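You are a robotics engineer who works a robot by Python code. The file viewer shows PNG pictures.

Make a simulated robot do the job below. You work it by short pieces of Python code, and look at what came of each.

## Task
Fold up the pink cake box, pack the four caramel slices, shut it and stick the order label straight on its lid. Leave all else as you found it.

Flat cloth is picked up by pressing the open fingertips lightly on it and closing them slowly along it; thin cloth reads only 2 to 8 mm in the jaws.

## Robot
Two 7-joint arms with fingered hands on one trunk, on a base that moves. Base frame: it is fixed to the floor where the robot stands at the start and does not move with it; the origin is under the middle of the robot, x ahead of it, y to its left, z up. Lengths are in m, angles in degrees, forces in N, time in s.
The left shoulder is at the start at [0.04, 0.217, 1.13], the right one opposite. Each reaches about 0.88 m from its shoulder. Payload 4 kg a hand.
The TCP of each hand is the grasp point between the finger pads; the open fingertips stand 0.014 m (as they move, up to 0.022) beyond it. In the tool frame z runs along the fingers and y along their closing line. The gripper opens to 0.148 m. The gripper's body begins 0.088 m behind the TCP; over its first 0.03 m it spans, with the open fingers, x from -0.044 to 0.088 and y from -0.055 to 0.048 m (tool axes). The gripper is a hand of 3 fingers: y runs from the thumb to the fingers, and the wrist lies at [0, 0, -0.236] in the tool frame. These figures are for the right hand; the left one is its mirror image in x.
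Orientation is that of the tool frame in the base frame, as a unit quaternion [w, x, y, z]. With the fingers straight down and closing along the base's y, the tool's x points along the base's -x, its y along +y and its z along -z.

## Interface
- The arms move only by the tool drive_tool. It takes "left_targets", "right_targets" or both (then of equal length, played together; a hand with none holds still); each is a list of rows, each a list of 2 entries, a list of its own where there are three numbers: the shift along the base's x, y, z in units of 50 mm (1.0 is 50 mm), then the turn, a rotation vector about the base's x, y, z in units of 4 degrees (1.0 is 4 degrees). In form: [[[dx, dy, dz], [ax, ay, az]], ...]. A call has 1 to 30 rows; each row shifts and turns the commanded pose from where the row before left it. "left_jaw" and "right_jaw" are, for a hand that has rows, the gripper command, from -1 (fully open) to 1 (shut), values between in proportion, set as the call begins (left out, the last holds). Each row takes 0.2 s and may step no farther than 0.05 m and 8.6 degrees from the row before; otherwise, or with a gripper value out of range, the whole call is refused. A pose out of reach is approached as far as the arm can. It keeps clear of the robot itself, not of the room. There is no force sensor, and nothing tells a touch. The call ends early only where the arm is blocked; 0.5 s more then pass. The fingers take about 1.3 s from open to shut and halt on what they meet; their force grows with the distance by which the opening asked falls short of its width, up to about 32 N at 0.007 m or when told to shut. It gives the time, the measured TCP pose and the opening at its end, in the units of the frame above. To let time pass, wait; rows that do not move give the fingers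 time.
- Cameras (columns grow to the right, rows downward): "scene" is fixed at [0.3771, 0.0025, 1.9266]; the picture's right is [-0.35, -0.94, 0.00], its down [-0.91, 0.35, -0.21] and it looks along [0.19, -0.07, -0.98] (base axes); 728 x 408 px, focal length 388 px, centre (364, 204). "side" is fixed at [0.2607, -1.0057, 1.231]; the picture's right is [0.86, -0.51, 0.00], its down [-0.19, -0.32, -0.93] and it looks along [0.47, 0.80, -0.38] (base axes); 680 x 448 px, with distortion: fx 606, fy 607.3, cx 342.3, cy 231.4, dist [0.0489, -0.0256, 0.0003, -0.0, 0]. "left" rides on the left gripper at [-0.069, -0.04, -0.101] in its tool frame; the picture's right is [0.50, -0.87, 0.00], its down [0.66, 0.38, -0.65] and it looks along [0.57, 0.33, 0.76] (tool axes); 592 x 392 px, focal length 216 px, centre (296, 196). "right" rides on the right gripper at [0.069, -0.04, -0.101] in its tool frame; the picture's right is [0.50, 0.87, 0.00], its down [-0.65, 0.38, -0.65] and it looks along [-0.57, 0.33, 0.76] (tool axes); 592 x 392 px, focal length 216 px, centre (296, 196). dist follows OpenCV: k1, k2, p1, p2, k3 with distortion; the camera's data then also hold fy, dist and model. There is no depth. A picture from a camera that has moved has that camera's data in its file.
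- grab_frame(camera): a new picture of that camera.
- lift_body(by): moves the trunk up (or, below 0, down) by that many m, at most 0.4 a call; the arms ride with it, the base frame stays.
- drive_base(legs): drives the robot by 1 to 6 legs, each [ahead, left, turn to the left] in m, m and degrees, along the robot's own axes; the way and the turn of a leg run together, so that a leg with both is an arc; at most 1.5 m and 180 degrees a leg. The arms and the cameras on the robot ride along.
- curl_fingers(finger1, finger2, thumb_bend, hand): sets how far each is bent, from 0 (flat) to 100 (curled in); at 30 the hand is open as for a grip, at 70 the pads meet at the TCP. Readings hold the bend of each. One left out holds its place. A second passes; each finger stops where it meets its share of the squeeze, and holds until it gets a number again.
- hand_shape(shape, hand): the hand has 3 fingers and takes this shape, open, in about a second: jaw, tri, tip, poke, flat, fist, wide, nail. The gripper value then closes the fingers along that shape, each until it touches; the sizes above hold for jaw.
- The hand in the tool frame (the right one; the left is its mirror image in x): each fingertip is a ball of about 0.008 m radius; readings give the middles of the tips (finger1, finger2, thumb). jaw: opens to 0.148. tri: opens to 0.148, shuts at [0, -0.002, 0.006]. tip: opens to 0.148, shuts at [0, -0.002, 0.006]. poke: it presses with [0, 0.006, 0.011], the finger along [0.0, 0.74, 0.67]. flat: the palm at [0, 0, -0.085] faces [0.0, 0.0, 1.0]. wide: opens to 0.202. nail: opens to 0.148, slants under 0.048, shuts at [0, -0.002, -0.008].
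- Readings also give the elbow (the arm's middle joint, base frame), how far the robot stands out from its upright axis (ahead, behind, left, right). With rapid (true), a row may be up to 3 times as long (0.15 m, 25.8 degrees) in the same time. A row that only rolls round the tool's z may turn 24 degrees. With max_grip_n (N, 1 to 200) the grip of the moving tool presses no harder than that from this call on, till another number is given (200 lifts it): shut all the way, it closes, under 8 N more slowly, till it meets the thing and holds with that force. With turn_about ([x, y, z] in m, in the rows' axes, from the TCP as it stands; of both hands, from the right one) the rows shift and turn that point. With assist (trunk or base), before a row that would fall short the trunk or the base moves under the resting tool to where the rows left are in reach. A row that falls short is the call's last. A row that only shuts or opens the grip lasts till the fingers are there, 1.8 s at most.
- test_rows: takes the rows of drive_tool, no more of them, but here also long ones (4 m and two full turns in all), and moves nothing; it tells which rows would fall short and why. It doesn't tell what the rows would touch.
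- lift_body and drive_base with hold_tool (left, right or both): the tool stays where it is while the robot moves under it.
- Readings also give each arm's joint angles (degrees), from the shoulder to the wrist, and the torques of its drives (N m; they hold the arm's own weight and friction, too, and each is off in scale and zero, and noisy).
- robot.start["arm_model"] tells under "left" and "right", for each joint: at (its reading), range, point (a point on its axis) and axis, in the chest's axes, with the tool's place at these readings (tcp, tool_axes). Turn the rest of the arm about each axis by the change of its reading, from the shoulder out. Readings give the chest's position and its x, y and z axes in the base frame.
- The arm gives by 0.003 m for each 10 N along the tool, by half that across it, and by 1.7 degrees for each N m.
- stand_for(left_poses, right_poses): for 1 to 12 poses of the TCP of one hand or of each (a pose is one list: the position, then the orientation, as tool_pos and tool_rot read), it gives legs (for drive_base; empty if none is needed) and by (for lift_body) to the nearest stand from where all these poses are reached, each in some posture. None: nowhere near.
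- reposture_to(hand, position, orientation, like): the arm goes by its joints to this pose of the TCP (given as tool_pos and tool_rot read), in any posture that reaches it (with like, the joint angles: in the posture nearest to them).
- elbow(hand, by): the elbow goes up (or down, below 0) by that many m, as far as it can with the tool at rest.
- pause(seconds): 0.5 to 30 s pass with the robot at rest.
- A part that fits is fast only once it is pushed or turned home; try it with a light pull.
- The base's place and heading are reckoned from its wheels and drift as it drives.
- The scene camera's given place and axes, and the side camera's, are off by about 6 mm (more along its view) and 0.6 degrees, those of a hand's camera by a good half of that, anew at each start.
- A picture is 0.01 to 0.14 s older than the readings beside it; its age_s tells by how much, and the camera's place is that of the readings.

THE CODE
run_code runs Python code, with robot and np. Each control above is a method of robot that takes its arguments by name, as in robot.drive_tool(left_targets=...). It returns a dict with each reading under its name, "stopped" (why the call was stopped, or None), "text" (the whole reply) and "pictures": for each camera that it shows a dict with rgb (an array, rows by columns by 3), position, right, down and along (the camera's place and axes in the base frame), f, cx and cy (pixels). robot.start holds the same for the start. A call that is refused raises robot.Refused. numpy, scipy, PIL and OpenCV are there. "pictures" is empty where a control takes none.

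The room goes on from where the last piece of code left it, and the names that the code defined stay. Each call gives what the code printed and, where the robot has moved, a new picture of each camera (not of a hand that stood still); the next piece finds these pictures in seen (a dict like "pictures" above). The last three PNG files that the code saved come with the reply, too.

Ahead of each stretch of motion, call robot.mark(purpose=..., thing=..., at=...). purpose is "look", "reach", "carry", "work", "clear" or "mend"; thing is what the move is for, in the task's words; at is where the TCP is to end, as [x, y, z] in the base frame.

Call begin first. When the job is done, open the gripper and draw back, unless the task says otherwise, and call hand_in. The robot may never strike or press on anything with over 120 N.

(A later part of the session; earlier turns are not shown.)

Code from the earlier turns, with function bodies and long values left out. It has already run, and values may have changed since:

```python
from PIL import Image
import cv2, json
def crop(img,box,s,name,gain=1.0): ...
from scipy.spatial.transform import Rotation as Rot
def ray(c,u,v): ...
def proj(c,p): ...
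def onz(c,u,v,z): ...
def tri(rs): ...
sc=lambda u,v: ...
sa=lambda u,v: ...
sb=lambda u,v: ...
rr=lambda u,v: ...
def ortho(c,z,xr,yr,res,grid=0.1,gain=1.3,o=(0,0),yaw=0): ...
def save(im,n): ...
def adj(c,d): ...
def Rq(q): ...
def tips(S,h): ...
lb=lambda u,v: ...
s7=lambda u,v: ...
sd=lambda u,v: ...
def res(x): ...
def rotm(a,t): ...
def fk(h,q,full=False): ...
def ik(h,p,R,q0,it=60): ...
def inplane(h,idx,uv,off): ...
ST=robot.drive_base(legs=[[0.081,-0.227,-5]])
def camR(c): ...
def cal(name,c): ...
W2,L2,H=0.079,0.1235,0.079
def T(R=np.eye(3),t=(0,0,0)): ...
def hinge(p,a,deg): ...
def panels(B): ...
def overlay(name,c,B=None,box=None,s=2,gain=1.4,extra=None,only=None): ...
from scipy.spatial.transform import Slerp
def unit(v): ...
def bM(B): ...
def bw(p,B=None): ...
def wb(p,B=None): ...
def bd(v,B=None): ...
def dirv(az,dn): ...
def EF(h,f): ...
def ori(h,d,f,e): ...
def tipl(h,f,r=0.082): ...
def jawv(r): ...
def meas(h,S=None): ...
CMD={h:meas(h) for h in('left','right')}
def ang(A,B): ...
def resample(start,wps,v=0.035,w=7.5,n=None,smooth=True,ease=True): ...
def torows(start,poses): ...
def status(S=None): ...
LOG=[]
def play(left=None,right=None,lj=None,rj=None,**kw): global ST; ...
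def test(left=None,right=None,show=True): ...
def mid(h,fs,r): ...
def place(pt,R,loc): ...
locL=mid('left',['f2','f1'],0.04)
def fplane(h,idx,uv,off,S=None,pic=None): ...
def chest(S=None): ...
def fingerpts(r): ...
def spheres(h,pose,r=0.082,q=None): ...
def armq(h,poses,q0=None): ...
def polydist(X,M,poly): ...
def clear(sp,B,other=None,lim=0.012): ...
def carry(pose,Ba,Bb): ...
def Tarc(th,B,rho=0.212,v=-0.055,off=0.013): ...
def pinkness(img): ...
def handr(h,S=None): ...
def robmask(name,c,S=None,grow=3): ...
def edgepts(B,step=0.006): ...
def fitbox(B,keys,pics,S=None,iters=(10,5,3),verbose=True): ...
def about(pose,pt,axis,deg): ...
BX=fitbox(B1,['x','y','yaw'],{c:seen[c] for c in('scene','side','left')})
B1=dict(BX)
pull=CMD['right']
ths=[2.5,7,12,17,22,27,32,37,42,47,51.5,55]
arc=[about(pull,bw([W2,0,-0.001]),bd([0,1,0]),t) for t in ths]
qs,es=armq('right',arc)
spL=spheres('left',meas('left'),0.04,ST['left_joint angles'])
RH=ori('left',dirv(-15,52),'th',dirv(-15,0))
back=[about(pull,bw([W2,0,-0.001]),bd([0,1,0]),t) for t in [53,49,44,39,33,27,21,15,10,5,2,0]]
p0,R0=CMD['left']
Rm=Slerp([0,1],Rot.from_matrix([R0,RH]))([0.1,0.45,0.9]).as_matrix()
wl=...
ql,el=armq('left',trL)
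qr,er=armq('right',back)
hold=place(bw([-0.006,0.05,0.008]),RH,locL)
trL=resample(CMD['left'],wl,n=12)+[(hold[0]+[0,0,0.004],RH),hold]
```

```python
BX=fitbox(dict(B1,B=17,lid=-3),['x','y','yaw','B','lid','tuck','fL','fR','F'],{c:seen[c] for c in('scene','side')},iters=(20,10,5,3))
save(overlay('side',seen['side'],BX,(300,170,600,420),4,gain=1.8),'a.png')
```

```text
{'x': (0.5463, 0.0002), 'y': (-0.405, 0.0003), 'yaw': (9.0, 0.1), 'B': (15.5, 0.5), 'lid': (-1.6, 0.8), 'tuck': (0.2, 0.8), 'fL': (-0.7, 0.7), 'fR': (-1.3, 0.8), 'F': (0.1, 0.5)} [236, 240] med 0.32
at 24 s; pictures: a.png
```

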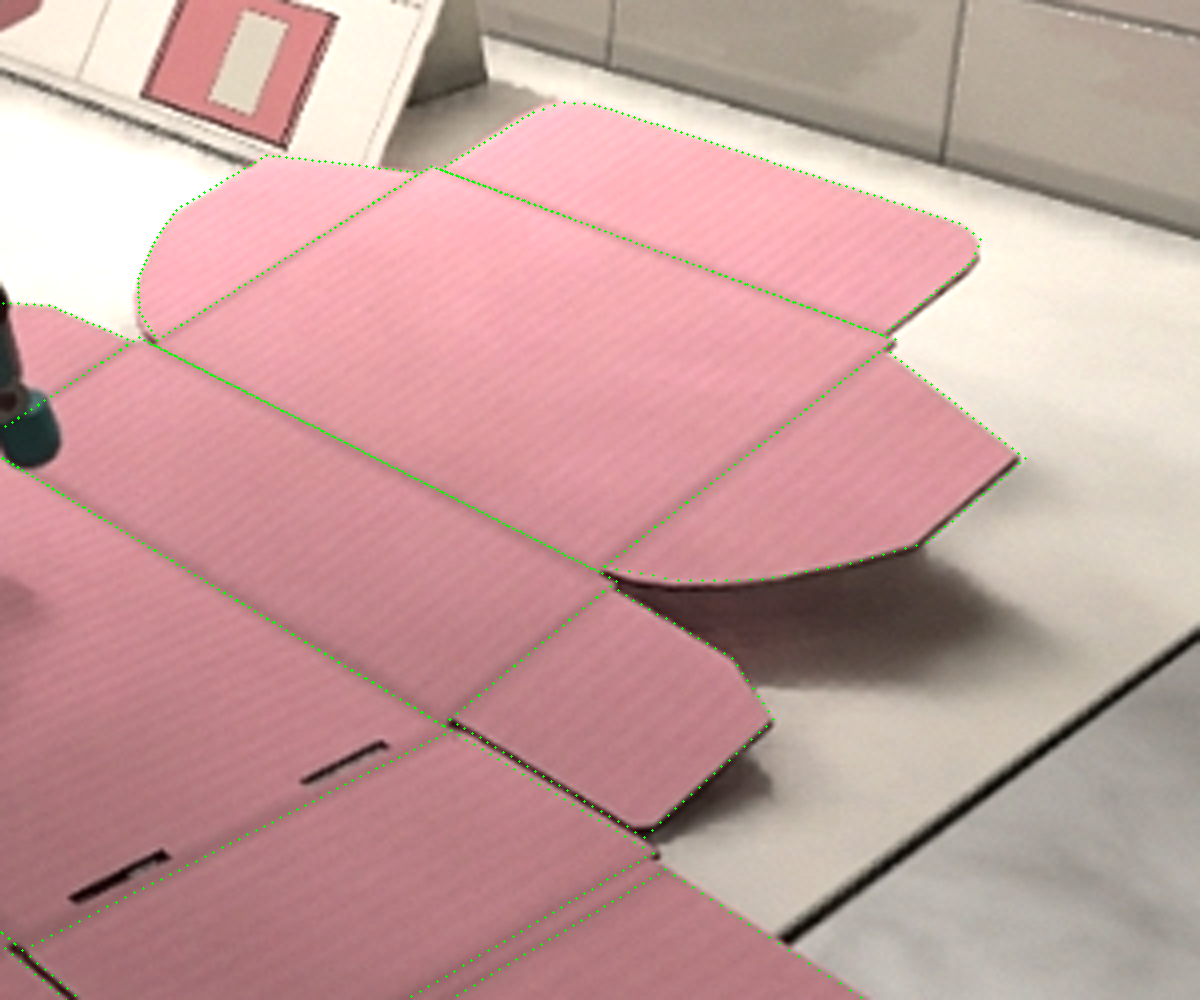

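```python
import os
print(sorted(os.listdir('.'))[:80])
print([ (l['clock'],l['right_joint torques']) for l in LOG])
```

```text
['.link', '.mark', '.new', '.shown', 'a.png', 'b.png', 'c.png', 'now.json', 'pics', 'printed.txt']
[(6.1, [13.51, -1.67, 5.01, -1.76, -0.11, 0.04, -0.09]), (7.0, [13.56, -1.11, 5.46, -1.44, -0.12, 0.02, -0.08]), (11.0, [6.26, 14.13, 5.15, 2.54, 0.45, 0.79, 0.0]), (12.8, [7.14, 12.3, 5.09, 4.45, 0.08, 0.81, -0.02]), (15.4, [6.51, 11.27, 3.49, 3.79, -0.13, 0.56, -0.05]), (17.6, [5.45, 11.93, 2.56, 3.75, -0.44, 0.71, 0.0]), (20.7, [12.46, -4.18, 7.62, 0.63, 0.66, -0.39, 0.06]), (24.2, [5.17, 12.05, 2.84, 3.92, -0.4, 0.49, 0.04])]
at 24 s; pictures: none, as the robot has not moved
```

```python
print(sorted(os.listdir('pics')))
```

```text
['000_left.json', '000_left.png', '000_right.json', '000_right.png', '000_scene.json', '000_scene.png', '000_side.json', '000_side.png', '001_left.json', '001_left.png', '001_right.json', '001_right.png', '001_scene.json', '001_scene.png', '001_side.json', '001_side.png', '002_scene.json', '002_scene.png', '004_left.json', '004_left.png', '004_right.json', '004_right.png', '004_scene.json', '004_scene.png', '004_side.json', '004_side.png', '006_left.json', '006_left.png', '006_right.json', '006_right.png', '006_scene.json', '006_scene.png', '006_side.json', '006_side.png', '008_left.json', '008_left.png', '008_right.json', '008_right.png', '008_scene.json', '008_scene.png', '008_side.json', '008_side.png', '010_left.json', '010_left.png', '010_right.json', '010_right.png', '010_scene.json', '010_scene.png', '010_side.json', '010_side.png', '012_left.json', '012_left.png', '012_right.json', '012_right.png', '012_scene.json', '012_scene.png', '012_side.json', '012_side.png', '014_left.json', '014_left.png', '014_right.json',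 '014_right.png', '014_scene.json', '014_scene.png', '014_side.json', '014_side.png', '016_left.json', '016_left.png', '016_right.json', '016_right.png', '016_scene.json', '016_scene.png', '016_side.json', '016_side.png', '019_left.json', '019_left.png', '019_right.json', '019_right.png', '019_scene.json', '019_scene.png', '019_side.json', '019_side.png', '021_left.json', '021_left.png', '021_right.json', '021_right.png', '021_scene.json', '021_scene.png', '021_side.json', '021_side.png', '024_left.json', '024_left.png', '024_right.json', '024_right.png', '024_scene.json', '024_scene.png', '024_side.json', '024_side.png', '026_left.json', '026_left.png', '026_right.json', '026_right.png', '026_scene.json', '026_scene.png', '026_side.json', '026_side.png', '028_left.json', '028_left.png', '028_right.json', '028_right.png', '028_scene.json', '028_scene.png', '028_side.json', '028_side.png']
at 24 s; pictures: none, as the robot has not moved
```

```python
def loadpic(n,c):
    d=json.load(open('pics/%03d_%s.json'%(n,c)));d={k:(np.array(v) if isinstance(v,list) else v) for k,v in d.items()}
    d['rgb']=np.array(Image.open('pics/%03d_%s.png'%(n,c)).convert('RGB'));return d
pr=loadpic(24,'right');print(pr.keys());psd=loadpic(24,'side');psc=loadpic(24,'scene')
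Bt=dict(B1,tilt=55,B=55)
save(np.concatenate([overlay('right',pr,Bt,(140,0,420,330),3,gain=3),overlay('right',seen['right'],BX,(140,0,420,330),3,gain=3)],1),'a.png')
save(overlay('side',psd,Bt,(200,190,600,440),3,gain=2.5),'b.png')
```

```text
dict_keys(['position', 'right', 'down', 'along', 'f', 'cx', 'cy', 'age_s', 'rgb'])
at 24 s; pictures: a.png, b.png
```

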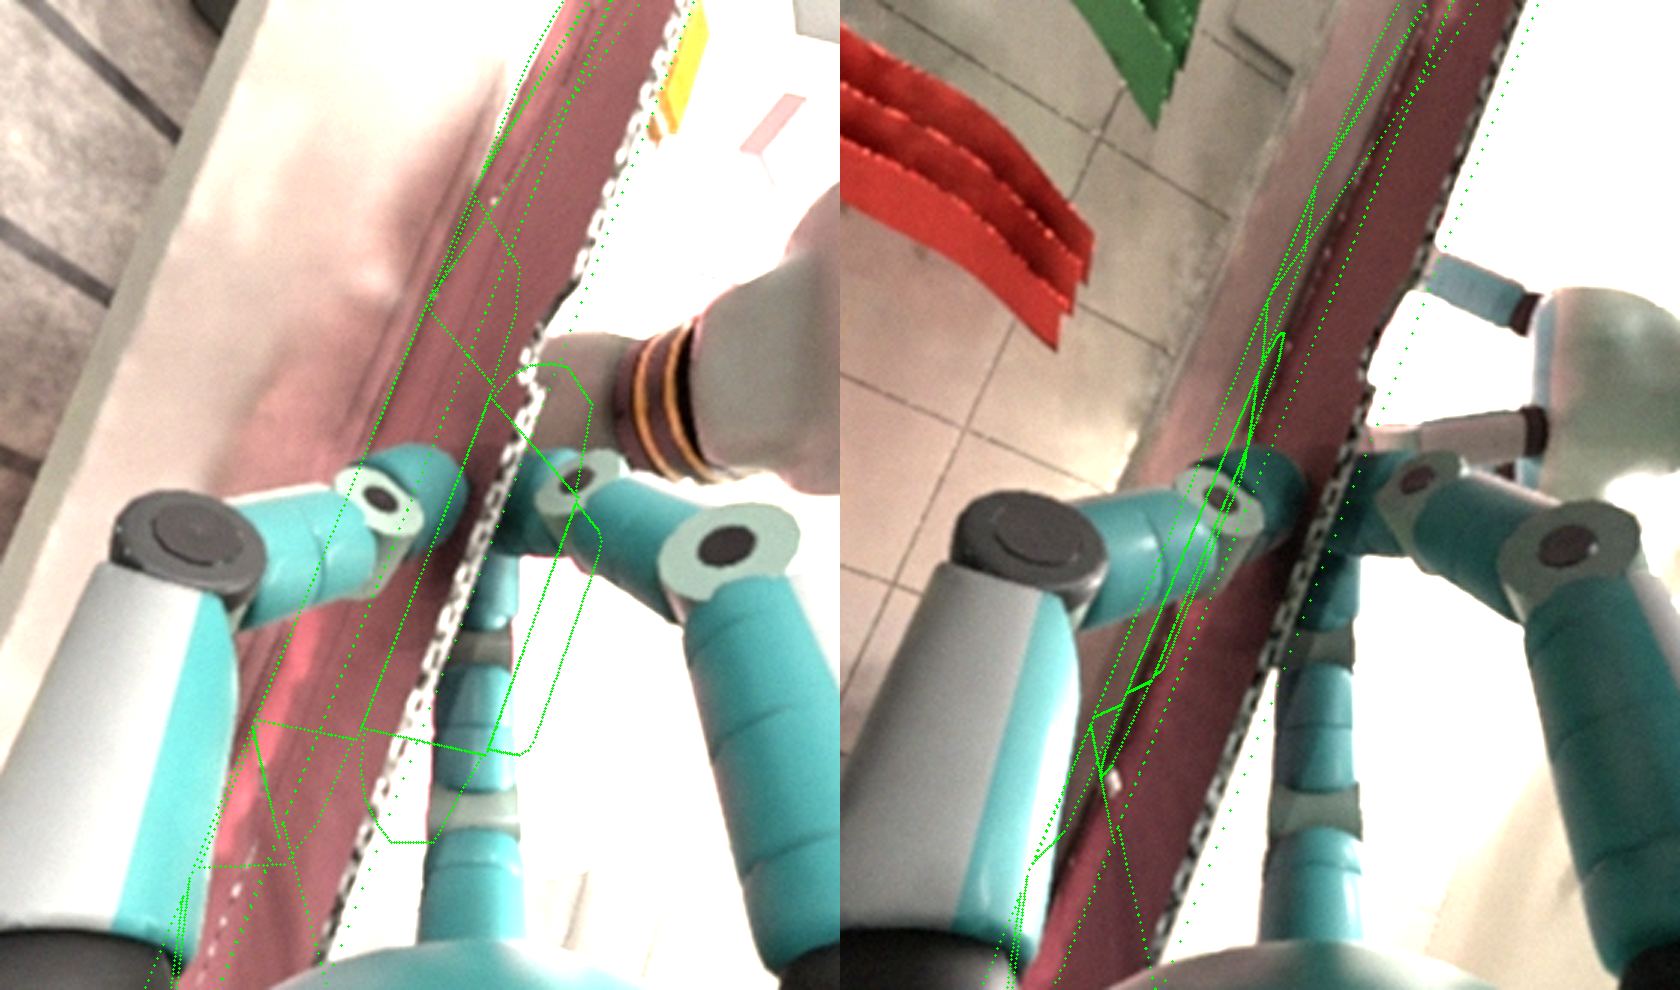

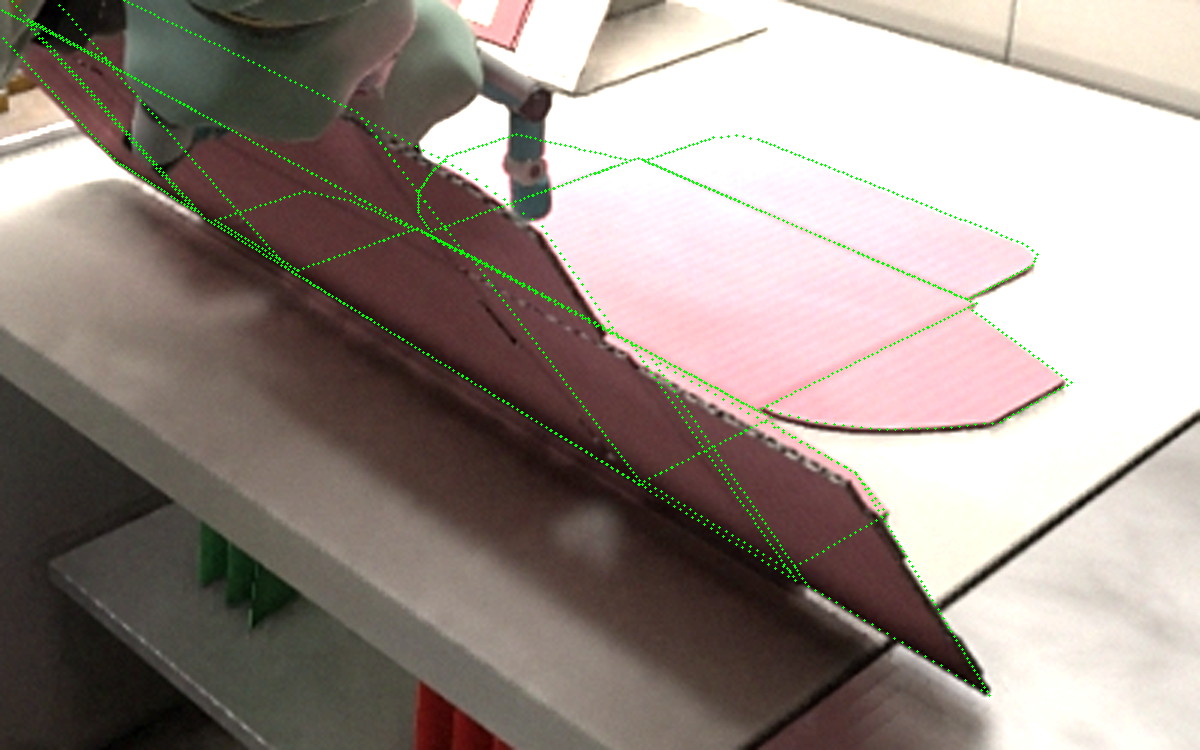

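```python
for k in('tuck','fL','fR','F'): BX[k]=0
RV=ori('left',[0,0,-1],'th',dirv(-5,0))
holdV=place(bw([0.028,0.06,0.0075]),RV,np.array([0,0,0.006]))
Rm=Slerp([0,1],Rot.from_matrix([CMD['left'][1],RV]))([0.15,0.95]).as_matrix()
trL=resample(CMD['left'],[place(bw([-0.004,0.05,0.022]),Rm[0],locL),(holdV[0]+[0,0,0.014],Rm[1])],n=6)+[(holdV[0]+[0,0,0.004],RV),holdV]
ql,el=armq('left',trL);print(el.max(),ql[-1]);spL=spheres('left',holdV,0.04,ql[-1])
def arcm(h,pt,axis,ths):
    pm=meas(h);off=CMD[h][0]-pm[0]
    return [(lambda a:(a[0]+off,a[1]))(about((pm[0],CMD[h][1]),pt,axis,t)) for t in ths]
ths=[3]+list(np.arange(10,119,7.2))+[123]
arc=arcm('right',bw([-W2,0,-0.001]),bd([0,1,0]),ths)
qr,er=armq('right',arc);print(er.max(),qr[-1])
for t,p,q in list(zip(ths,arc,qr))[::2]+[(123,arc[-1],qr[-1])]:
    print(round(t),clear(spheres('right',p,0.0125,q),dict(BX,F=t),spL),clear(spL,dict(BX,F=t)))
r=test(left=trL);r=test(right=arc)
```

```text
0.0001021326241284453 [  91.0357    1.2924 -103.5571   77.2333 -113.1252   91.95     47.9601]
0.0002383852537053175 [ 100.7564   28.4974 -144.       66.4464  -36.7978   99.2005  149.9402]
3 {'F': 'f22 -2', 'eFR': 'f20 11'} {'base': 'f12 -4', 'B': 'th2 1', 'table': 'f12 -2'}
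17 {'F': 'f12 -1', 'eFR': 'f20 12'} {'base': 'f12 -4', 'B': 'th2 1', 'table': 'f12 -2'}
32 {'F': 'th2 -2'} {'base': 'f12 -4', 'B': 'th2 1', 'table': 'f12 -2'}
46 {'F': 'th2 -3'} {'base': 'f12 -4', 'B': 'th2 1', 'table': 'f12 -2'}
60 {'F': 'th2 -3'} {'base': 'f12 -4', 'B': 'th2 1', 'table': 'f12 -2'}
75 {'F': 'th2 -4'} {'base': 'f12 -4', 'B': 'th2 1', 'table': 'f12 -2'}
89 {'F': 'th2 -4'} {'base': 'f12 -4', 'B': 'th2 1', 'table': 'f12 -2'}
104 {'F': 'th2 -5'} {'base': 'f12 -4', 'B': 'th2 1', 'table': 'f12 -2'}
118 {'F': 'th2 -5', 'other': 'f12 27'} {'base': 'f12 -4', 'B': 'th2 1', 'table': 'f12 -2'}
123 {'F': 'th2 -5', 'other': 'f12 26'} {'base': 'f12 -4', 'F': 'f20 12', 'B': 'th2 1', 'table': 'f12 -2'}
every row is in reach
left fingertips at the last pose, as now bent (base frame): [[0.547, -0.303, 0.829], [0.541, -0.372, 0.829], [0.602, -0.343, 0.829]]
every row is in reach
right fingertips at the last pose, as now bent (base frame): [[0.515, -0.444, 0.87], [0.512, -0.451, 0.863], [0.502, -0.45, 0.874]]
at 24 s; pictures: scene, side
```

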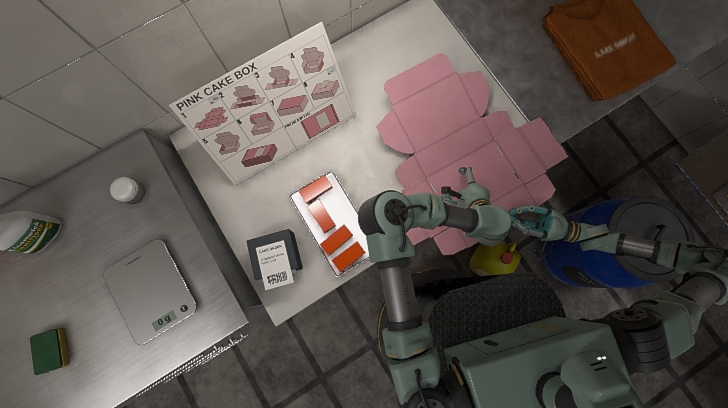

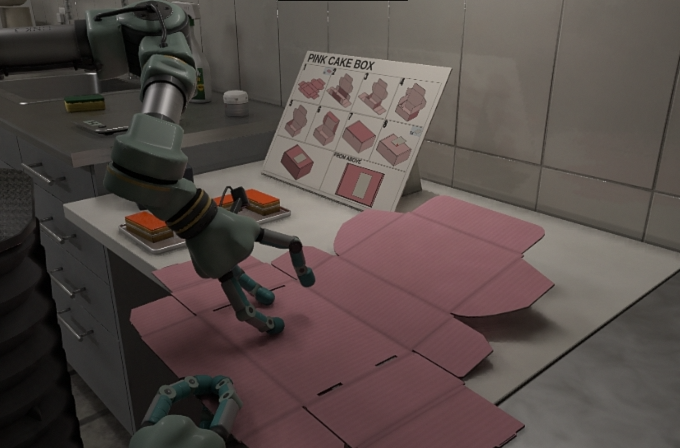

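```python
robot.mark(purpose='reach',thing='pink cake box, base panel (hold it down)',at=list(holdV[0]))
play(left=trL);status()
robot.mark(purpose='work',thing='pink cake box, fold the front wall up',at=list(arc[-1][0]))
play(right=arc);status()
```

```text
t 26.1 stopped: None
left pos [ 0.5624 -0.3401  0.8385] err mm [-2.1  1.2  5. ] deg 0.4 open 0.0636 bend [53.0, 53.0, 53.0] 
   q [91.3, 2.4, -102.2, 80.2, -114.3, 93.0, 49.6] tq [15.27, -0.84, 3.93, -0.06, 0.01, -0.33, -0.09] 
   tips(box) [[0.0149, 0.1009, 0.0124], [-0.0013, 0.0339, 0.0131], [0.0643, 0.0518, 0.0126]]
right pos [ 0.4116 -0.4679  0.8218] err mm [-3.   2.1  0.3] deg 0.3 open 0.0031 bend [71.0, 71.0, 68.0] 
   q [15.9, 72.8, -69.2, 114.3, 23.1, 41.5, -1.3] tq [5.86, 12.0, 2.95, 3.51, -0.24, 0.74, 0.03] 
   tips(box) [[-0.1446, -0.0337, 0.005], [-0.1357, -0.0398, 0.0061], [-0.1399, -0.0376, -0.0079]]
t 30.6 stopped: None
left pos [ 0.5626 -0.3402  0.8379] err mm [-1.9  1.1  4.4] deg 0.3 open 0.0636 bend [53.0, 52.0, 53.0] 
   q [91.4, 2.2, -102.4, 80.0, -114.4, 93.2, 49.5] tq [14.82, -1.65, 3.71, 0.73, 0.33, -0.3, -0.06] 
   tips(box) [[0.0146, 0.0996, 0.0122], [-0.003, 0.0322, 0.0119], [0.0645, 0.0518, 0.0121]]
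right pos [ 0.5116 -0.4514  0.875 ] err mm [-2.7  2.8  4.7] deg 0.3 open 0.0034 bend [71.0, 71.0, 68.0] 
   q [98.8, 33.1, -133.8, 69.6, -45.3, 98.8, 157.1] tq [16.18, -1.09, 3.88, -1.44, -0.22, -0.11, -0.1] 
   tips(box) [[-0.038, -0.0326, 0.0549], [-0.042, -0.0406, 0.0476], [-0.0531, -0.0364, 0.0578]]
at 31 s; pictures: scene, right, left, side
```

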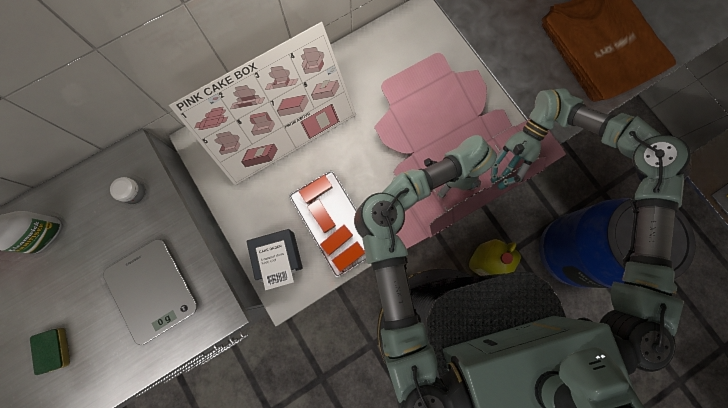

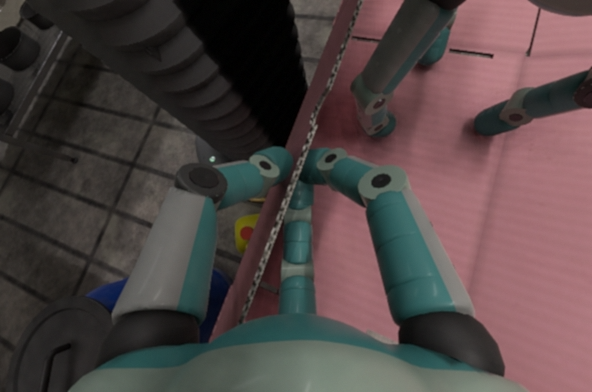

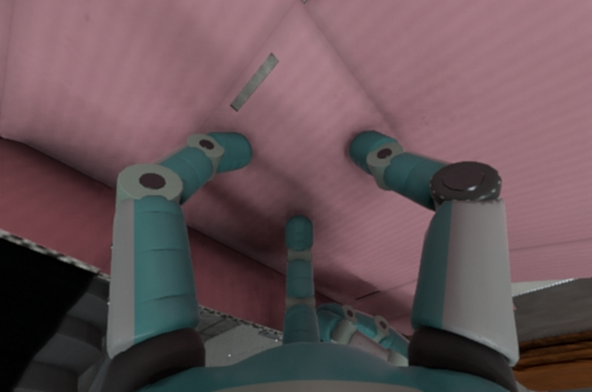

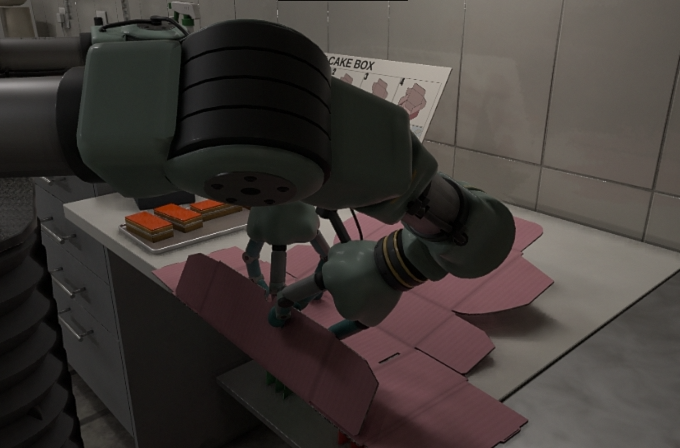

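```python
Bq=fitbox(dict(BX,F=120),['x','y','yaw','B','F'],{c:seen[c] for c in('scene','side','left')},iters=(10,5,3))
save(overlay('side',seen['side'],Bq,(140,220,560,448),3,gain=2),'a.png')
save(overlay('right',seen['right'],Bq,None,1.8,gain=1.8),'b.png')
```

```text
{'x': (0.5504, 0.0001), 'y': (-0.4035, 0.0003), 'yaw': (9.9, 0.1), 'B': (15.2, 0.2), 'F': (120.0, 0.2)} [271, 221, 28] med 0.34
at 31 s; pictures: a.png, b.png
```

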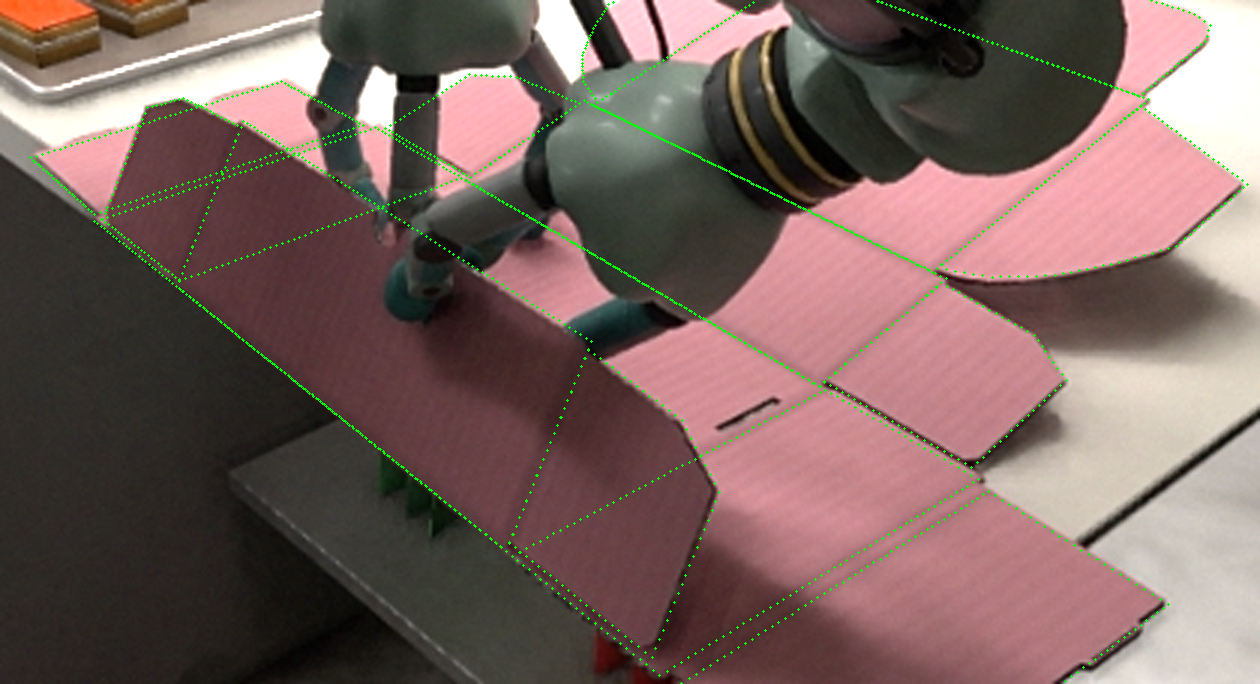

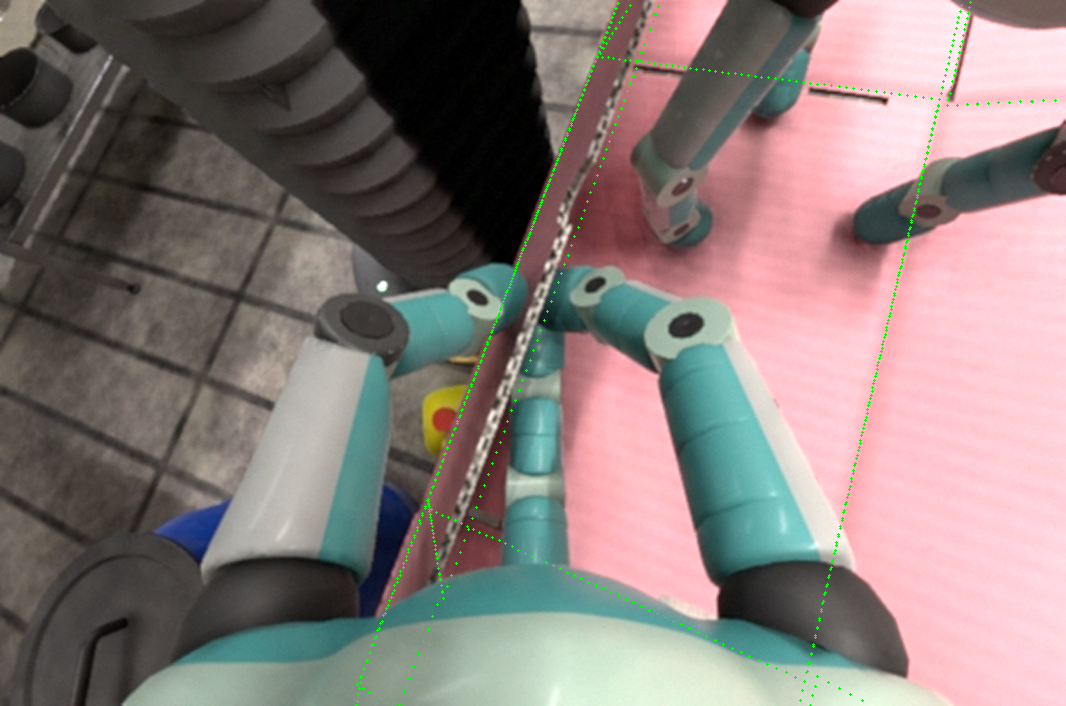

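```python
BX=dict(Bq)
tr=[about(CMD['right'],bw([-W2,0,-0.001]),bd([0,1,0]),-t) for t in(4,10,16,21,23)]
robot.mark(purpose='clear',thing='pink cake box, front wall',at=list(tr[-1][0]))
play(right=tr,rj=jawv(0.036));status()
```

```text
t 32.2 stopped: None
left pos [ 0.562  -0.3399  0.8381] err mm [-2.5  1.4  4.6] deg 0.3 open 0.0636 bend [53.0, 52.0, 53.0] 
   q [91.4, 2.2, -102.4, 80.0, -114.3, 93.2, 49.5] tq [14.34, -0.64, 3.63, 0.04, 0.05, -0.39, 0.0] 
   tips(box) [[0.0114, 0.099, 0.0125], [-0.0059, 0.0321, 0.0121], [0.0605, 0.0504, 0.0122]]
right pos [ 0.4897 -0.4556  0.8806] err mm [-2.1  2.5  0.8] deg 0.2 open 0.0651 bend [55.0, 55.0, 49.0] 
   q [105.4, 48.1, -130.6, 95.2, -45.9, 68.2, 163.2] tq [16.28, -1.37, 6.3, 0.12, 0.57, 0.2, -0.12] 
   tips(box) [[-0.0474, -0.0145, 0.0746], [-0.0558, -0.0585, 0.0316], [-0.1137, -0.0371, 0.0651]]
at 32 s; pictures: scene, right, side
```

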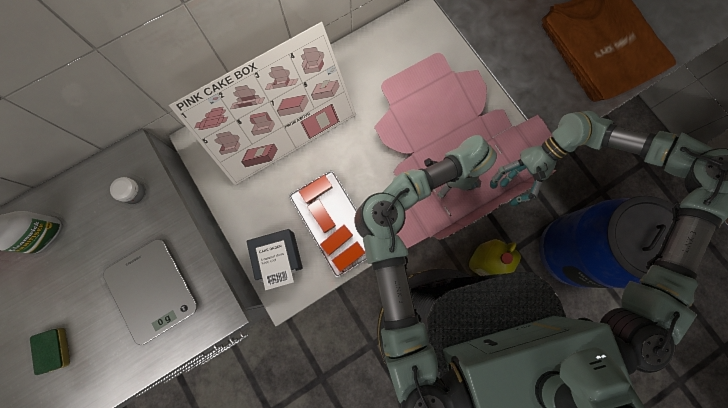

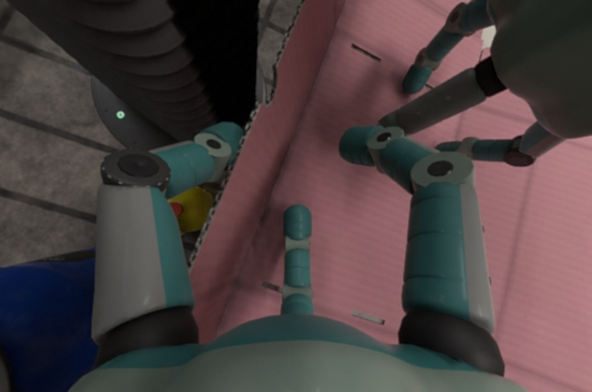

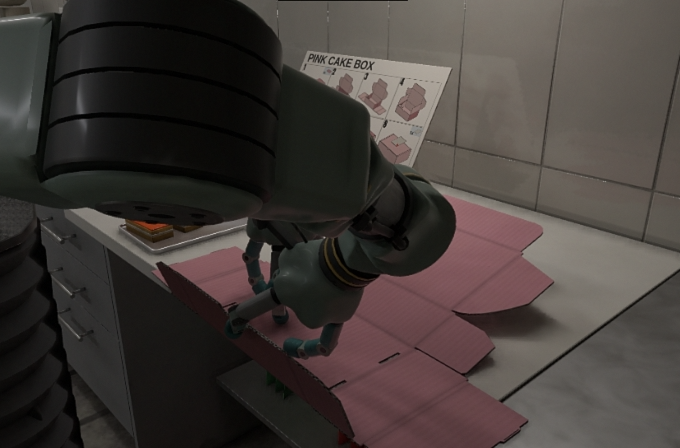

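```python
Bq=fitbox(dict(BX,F=85),['x','y','yaw','B','F'],{c:seen[c] for c in('scene','side','left')},iters=(20,10,5,3))
save(overlay('side',seen['side'],Bq,(120,220,560,448),2.5,gain=2),'a.png')
```

```text
{'x': (0.5515, 0.0002), 'y': (-0.4028, 0.0003), 'yaw': (9.8, 0.1), 'B': (15.2, 0.1), 'F': (71.3, 0.5)} [227, 194, 26] med 0.45
at 32 s; pictures: a.png
```

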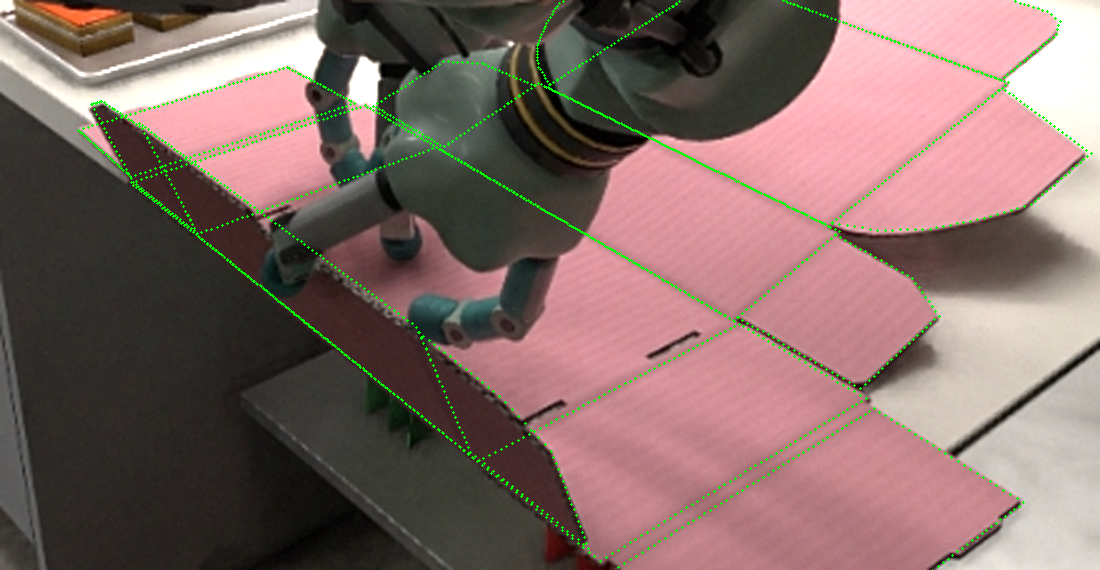

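```python
BX=dict(Bq)
RV2=ori('left',[0,0,-1],'th',bd([1,0,0]))
holdV2=place(bw([0.040,0.062,0.0085]),RV2,np.array([0,0,0.006]))
trL=[(CMD['left'][0]+[0,0,0.008],CMD['left'][1])];trL+=resample(trL[0],[(holdV2[0]+[0,0,0.013],RV2)],n=4)+[(holdV2[0]+[0,0,0.005],RV2),holdV2]
ql,el=armq('left',trL);spL=spheres('left',holdV2,0.027,ql[-1])
RP=ori('right',bd([0.33,0.62,-0.71]),'th',bd([-1,0,0]));rP=0.062;locP=tipl('right','th',rP)
def Fpt(th,rho=0.06,off=0.008,v=-0.075):
    t=np.radians(th);return bw([-W2-rho*np.cos(t)-off*np.sin(t),v,-0.001+rho*np.sin(t)-off*np.cos(t)])
st=place(Fpt(55,0.066),RP,locP)
tr0=resample(CMD['right'],[st],n=7)
ths=[65,78,91,104,116,127,136,142,145]
arc=[place(Fpt(t),RP,locP) for t in ths]
qr,er=armq('right',tr0+arc);print(er.max(),qr[-1])
for i,p in enumerate(tr0): print(i,clear(spheres('right',p,min(rP,0.036+0.01*i),qr[i]),dict(BX,F=68),spL))
for t,p,q in zip(ths,arc,qr[7:]): print(t,clear(spheres('right',p,rP,q),dict(BX,F=t),spL),clear(spL,dict(BX,F=t)))
r=test(left=trL,right=tr0+arc)
```

```text
0.00028144971835274276 [ 105.3391   50.9616 -130.7062   92.3957  -40.023    42.3084  161.2393]
0 {'F': 'th2 -11'}
1 {'F': 'th2 -2'}
2 {'F': 'th2 7'}
3 {}
4 {}
5 {}
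6 {'F': 'th2 12'}
65 {'F': 'th2 -3'} {'base': 'f12 -3', 'B': 'th2 2', 'table': 'f12 -1'}
78 {'F': 'th2 -3'} {'base': 'f12 -3', 'B': 'th2 2', 'table': 'f12 -1'}
91 {'F': 'th2 -4'} {'base': 'f12 -3', 'B': 'th2 2', 'table': 'f12 -1'}
104 {'F': 'th2 -5'} {'base': 'f12 -3', 'B': 'th2 2', 'table': 'f12 -1'}
116 {'F': 'th2 -5'} {'base': 'f12 -3', 'B': 'th2 2', 'table': 'f12 -1'}
127 {'F': 'th2 -6'} {'base': 'f12 -3', 'B': 'th2 2', 'table': 'f12 -1'}
136 {'F': 'th2 -6'} {'base': 'f12 -3', 'B': 'th2 2', 'table': 'f12 -1'}
142 {'F': 'th2 -6'} {'base': 'f12 -3', 'B': 'th2 2', 'table': 'f12 -1'}
145 {'F': 'th2 -6'} {'base': 'f12 -3', 'B': 'th2 2', 'table': 'f12 -1'}
every row is in reach
left fingertips at the last pose, as now bent (base frame): [[0.553, -0.303, 0.83], [0.564, -0.371, 0.83], [0.617, -0.326, 0.83]]
right fingertips at the last pose, as now bent (base frame): [[0.602, -0.461, 0.901], [0.61, -0.508, 0.86], [0.554, -0.481, 0.867]]
at 33 s; pictures: scene, right, side
```

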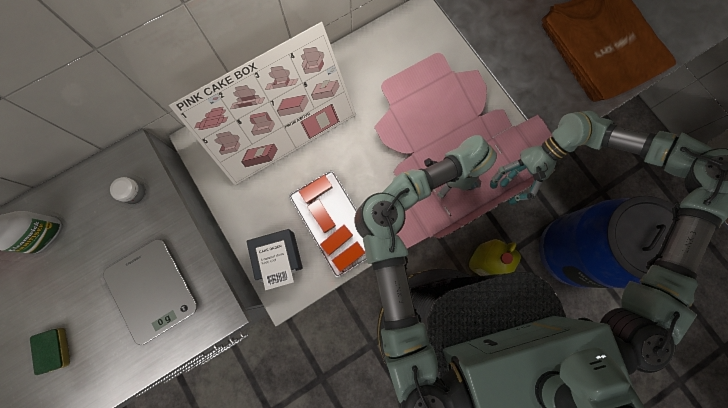

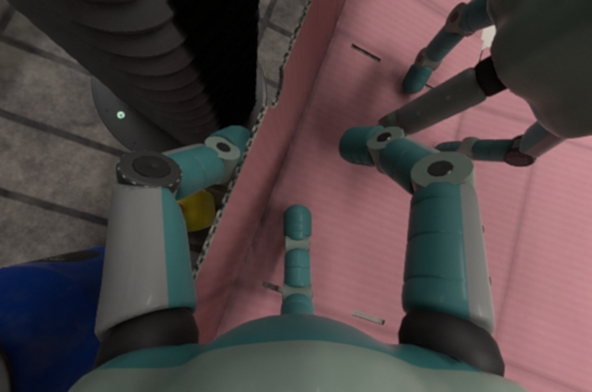

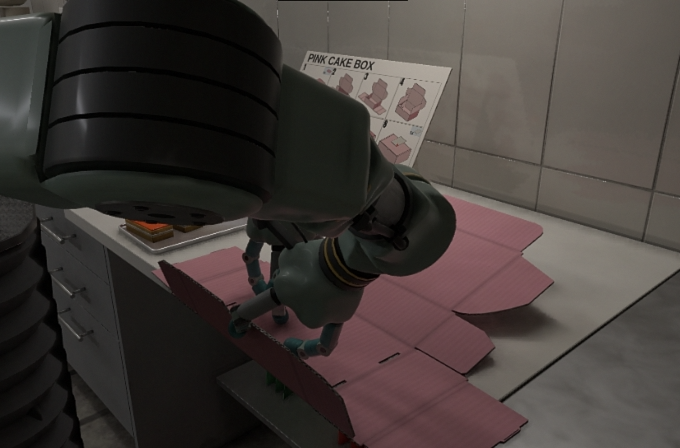

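```python
robot.mark(purpose='reach',thing='pink cake box, front wall (outside)',at=list(st[0]))
play(left=trL,right=tr0,lj=jawv(0.027),rj=jawv(rP));status()
```

```text
t 34.5 stopped: None
left pos [ 0.5796 -0.3335  0.8391] err mm [-0.8  1.4  4.6] deg 0.4 open 0.0384 bend [60.0, 60.0, 59.0] 
   q [90.4, 2.7, -101.6, 77.1, -115.6, 93.9, 60.7] tq [16.42, 1.04, 4.29, 0.1, -0.06, 0.0, -0.09] 
   tips(box) [[0.0269, 0.0868, 0.0134], [0.0251, 0.0406, 0.013], [0.0665, 0.0633, 0.0129]]
right pos [ 0.4994 -0.5036  0.8898] err mm [-1.9  1.4  1.6] deg 0.2 open 0.1073 bend [41.0, 41.0, 41.0] 
   q [115.1, 64.2, -138.0, 112.9, -53.0, 36.6, 173.8] tq [12.82, -3.84, 6.3, 0.7, 0.14, -0.11, -0.02] 
   tips(box) [[-0.038, -0.0538, 0.1083], [-0.037, -0.1336, 0.0379], [-0.1265, -0.0739, 0.0509]]
at 35 s; pictures: scene, right, left, side
```

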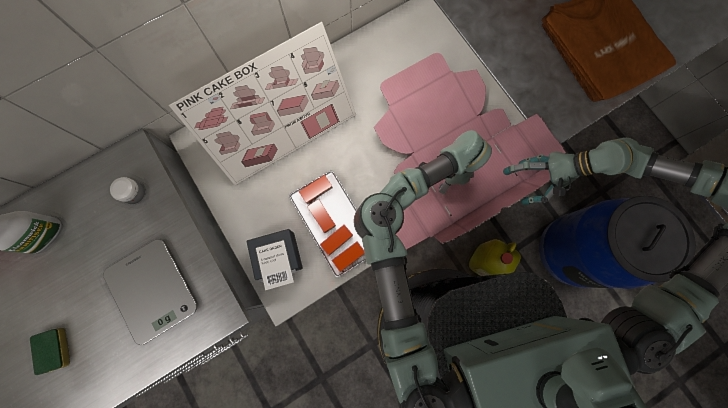

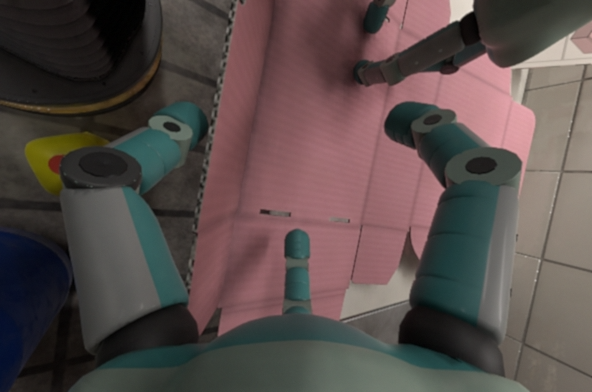

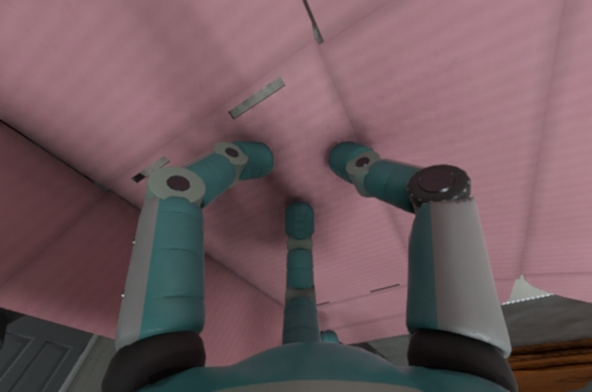

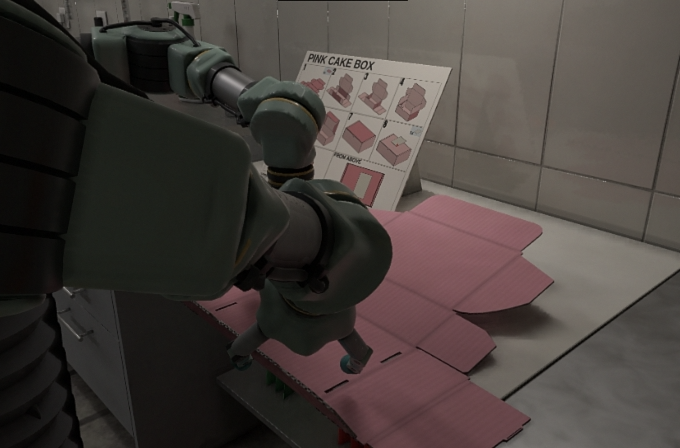

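```python
Bq=fitbox(dict(BX,F=60),['x','y','yaw','B','F'],{c:seen[c] for c in('scene','side','left','right')},iters=(15,8,5,3))
save(overlay('right',seen['right'],Bq,None,1.6,gain=1.8),'a.png')
```

```text
{'x': (0.552, 0.0002), 'y': (-0.404, 0.0003), 'yaw': (10.4, 0.1), 'B': (15.2, 0.1), 'F': (59.0, 0.2)} [255, 193, 30, 96] med 0.54
at 35 s; pictures: a.png
```

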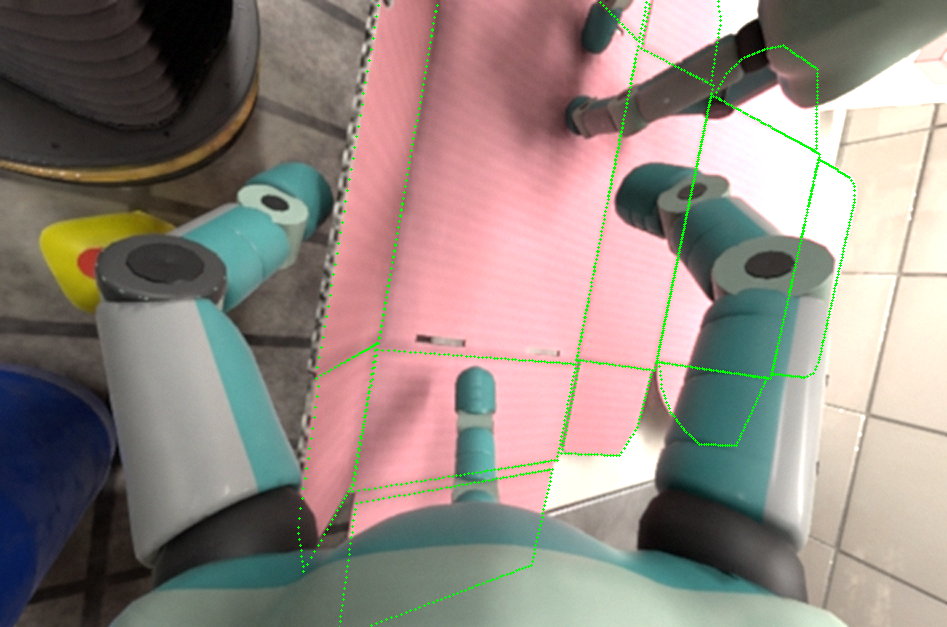

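```python
BX=dict(Bq)
spL=spheres('left',meas('left'),0.027,ST['left_joint angles'])
ths=[64,77,90,103,116,128,139,147,152,154]
arc=[place(Fpt(t,0.059,0.0085,-0.07),RP,locP) for t in ths]
qr,er=armq('right',arc)
for t,p,q in list(zip(ths,arc,qr))[-4:]: print(t,clear(spheres('right',p,rP,q),dict(BX,F=t),spL),clear(spL,dict(BX,F=t)))
robot.mark(purpose='work',thing='pink cake box, crease the front wall',at=list(arc[-1][0]))
play(right=arc)
ST=robot.pause(seconds=2.5);status()
```

```text
139 {'F': 'th2 -6'} {'base': 'f12 1', 'B': 'th2 5', 'table': 'f12 3'}
147 {'F': 'th2 -6'} {'base': 'f12 1', 'B': 'th2 5', 'table': 'f12 3'}
152 {'base': 'f22 11', 'F': 'th2 -6', 'oR': 'f22 10'} {'base': 'f12 1', 'B': 'th2 5', 'table': 'f12 3'}
154 {'base': 'f22 10', 'F': 'th2 -6', 'oR': 'f22 8', 'table': 'f22 11'} {'base': 'f12 1', 'B': 'th2 5', 'table': 'f12 3'}
t 39.6 stopped: None
left pos [ 0.5797 -0.3343  0.8381] err mm [-0.7  0.6  3.6] deg 0.4 open 0.0386 bend [59.0, 59.0, 60.0] 
   q [90.4, 2.5, -101.7, 76.8, -115.6, 94.0, 60.4] tq [16.91, -0.18, 4.11, 0.21, 0.04, -0.03, -0.06] 
   tips(box) [[0.027, 0.0875, 0.0112], [0.0256, 0.0393, 0.0117], [0.0669, 0.0629, 0.012]]
right pos [ 0.5916 -0.4809  0.8785] err mm [-2.5  4.6  6.3] deg 1.6 open 0.1076 bend [41.0, 41.0, 41.0] 
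   q [103.4, 50.7, -127.5, 92.3, -43.7, 43.8, 164.8] tq [11.81, -2.15, 3.82, -1.62, -1.12, -1.65, -0.46] 
   tips(box) [[0.0568, -0.0468, 0.0966], [0.0553, -0.1257, 0.0252], [-0.0319, -0.0649, 0.0406]]
at 40 s; pictures: scene, right, side
```

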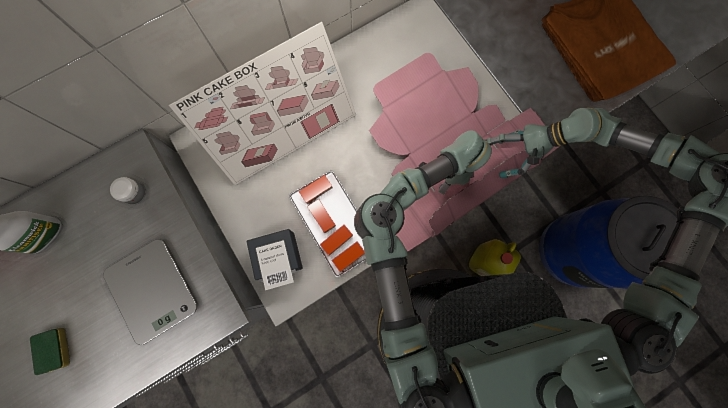

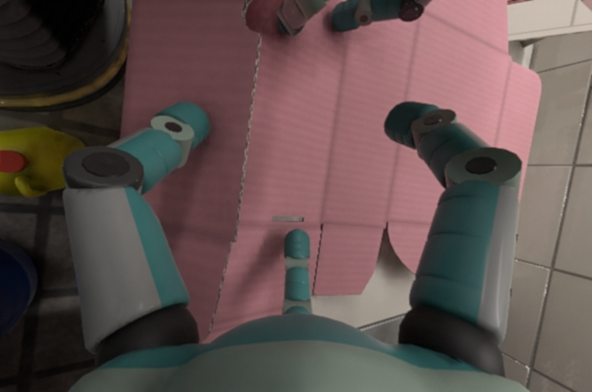

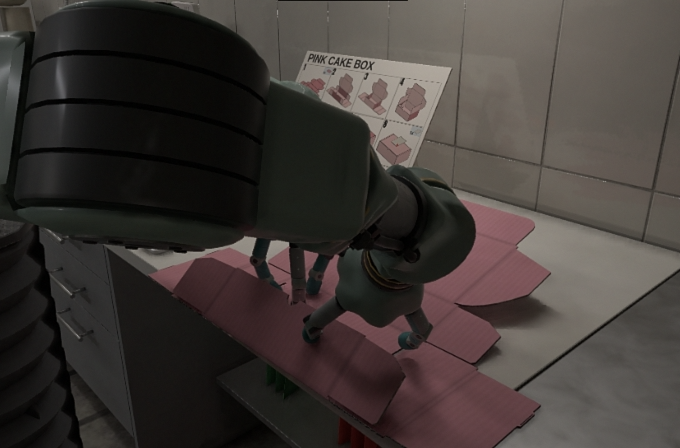

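```python
Bq=fitbox(dict(BX,F=150),['x','y','yaw','B','F'],{c:seen[c] for c in('scene','side','right')},iters=(8,5,3))
save(overlay('right',seen['right'],Bq,None,1.6,gain=1.8),'a.png')
save(overlay('left',robot.grab_frame(camera='left')['pictures']['left'],Bq,None,1.6,gain=1.8),'b.png')
```

```text
{'x': (0.5605, 0.0001), 'y': (-0.4022, 0.0003), 'yaw': (13.9, 0.1), 'B': (15.1, 0.0), 'F': (118.4, 53.9)} [272, 182, 102] med 0.39
at 40 s; pictures: a.png, b.png
```

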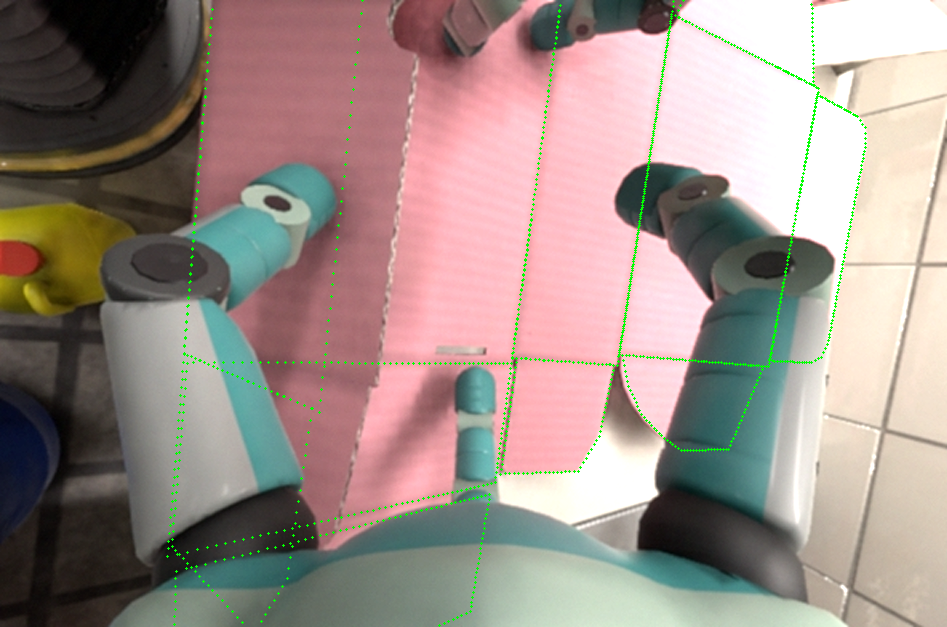

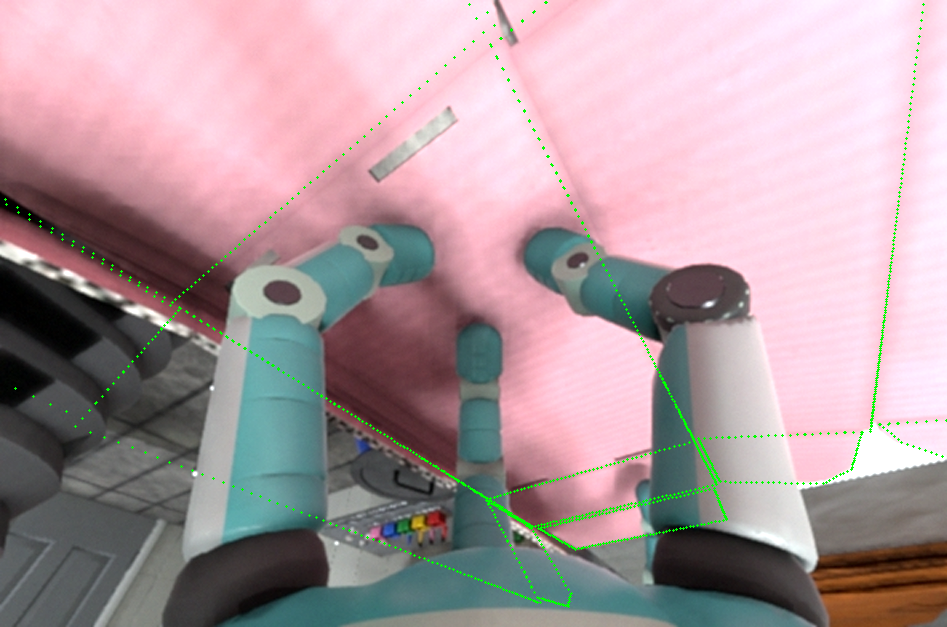

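```python
def edgeangle(name,pic,uvs,B,key,panel,ei,rng):
    c=cal(name,pic);best=[]
    for a in rng:
        q=panels(dict(B,**{key:a}))[panel][0];e=proj(c,np.linspace(q[ei],q[(ei+1)%len(q)],200))
        best.append(np.mean([np.linalg.norm(e-uv,axis=1).min() for uv in np.array(uvs,float)]))
    i=int(np.argmin(best));return rng[i],round(best[i],2)
print(edgeangle('right',seen['right'],[(256,60),(248,130),(240,200)],Bq,'F','F',2,np.arange(110,179,.5)))
print(edgeangle('side',seen['side'],[(235,267),(350,332)],Bq,'F','F',2,np.arange(110,179,.5)))
save(overlay('side',seen['side'],dict(Bq,F=143),(140,220,560,448),3,gain=2),'a.png')
print(wb(tips(ST,'right'),Bq))
def force(h,S=None,ref=None):
    S=S or ST;t,Rt,ps,ax=fk(h,S[h+'_joint angles'],True);return t,ps,ax
```

```text
(np.float64(136.0), np.float64(0.07))
(np.float64(118.5), np.float64(1.78))
[[ 0.0451 -0.0498  0.0966]
 [ 0.0389 -0.1285  0.0252]
 [-0.0445 -0.0625  0.0406]]
at 40 s; pictures: a.png
```

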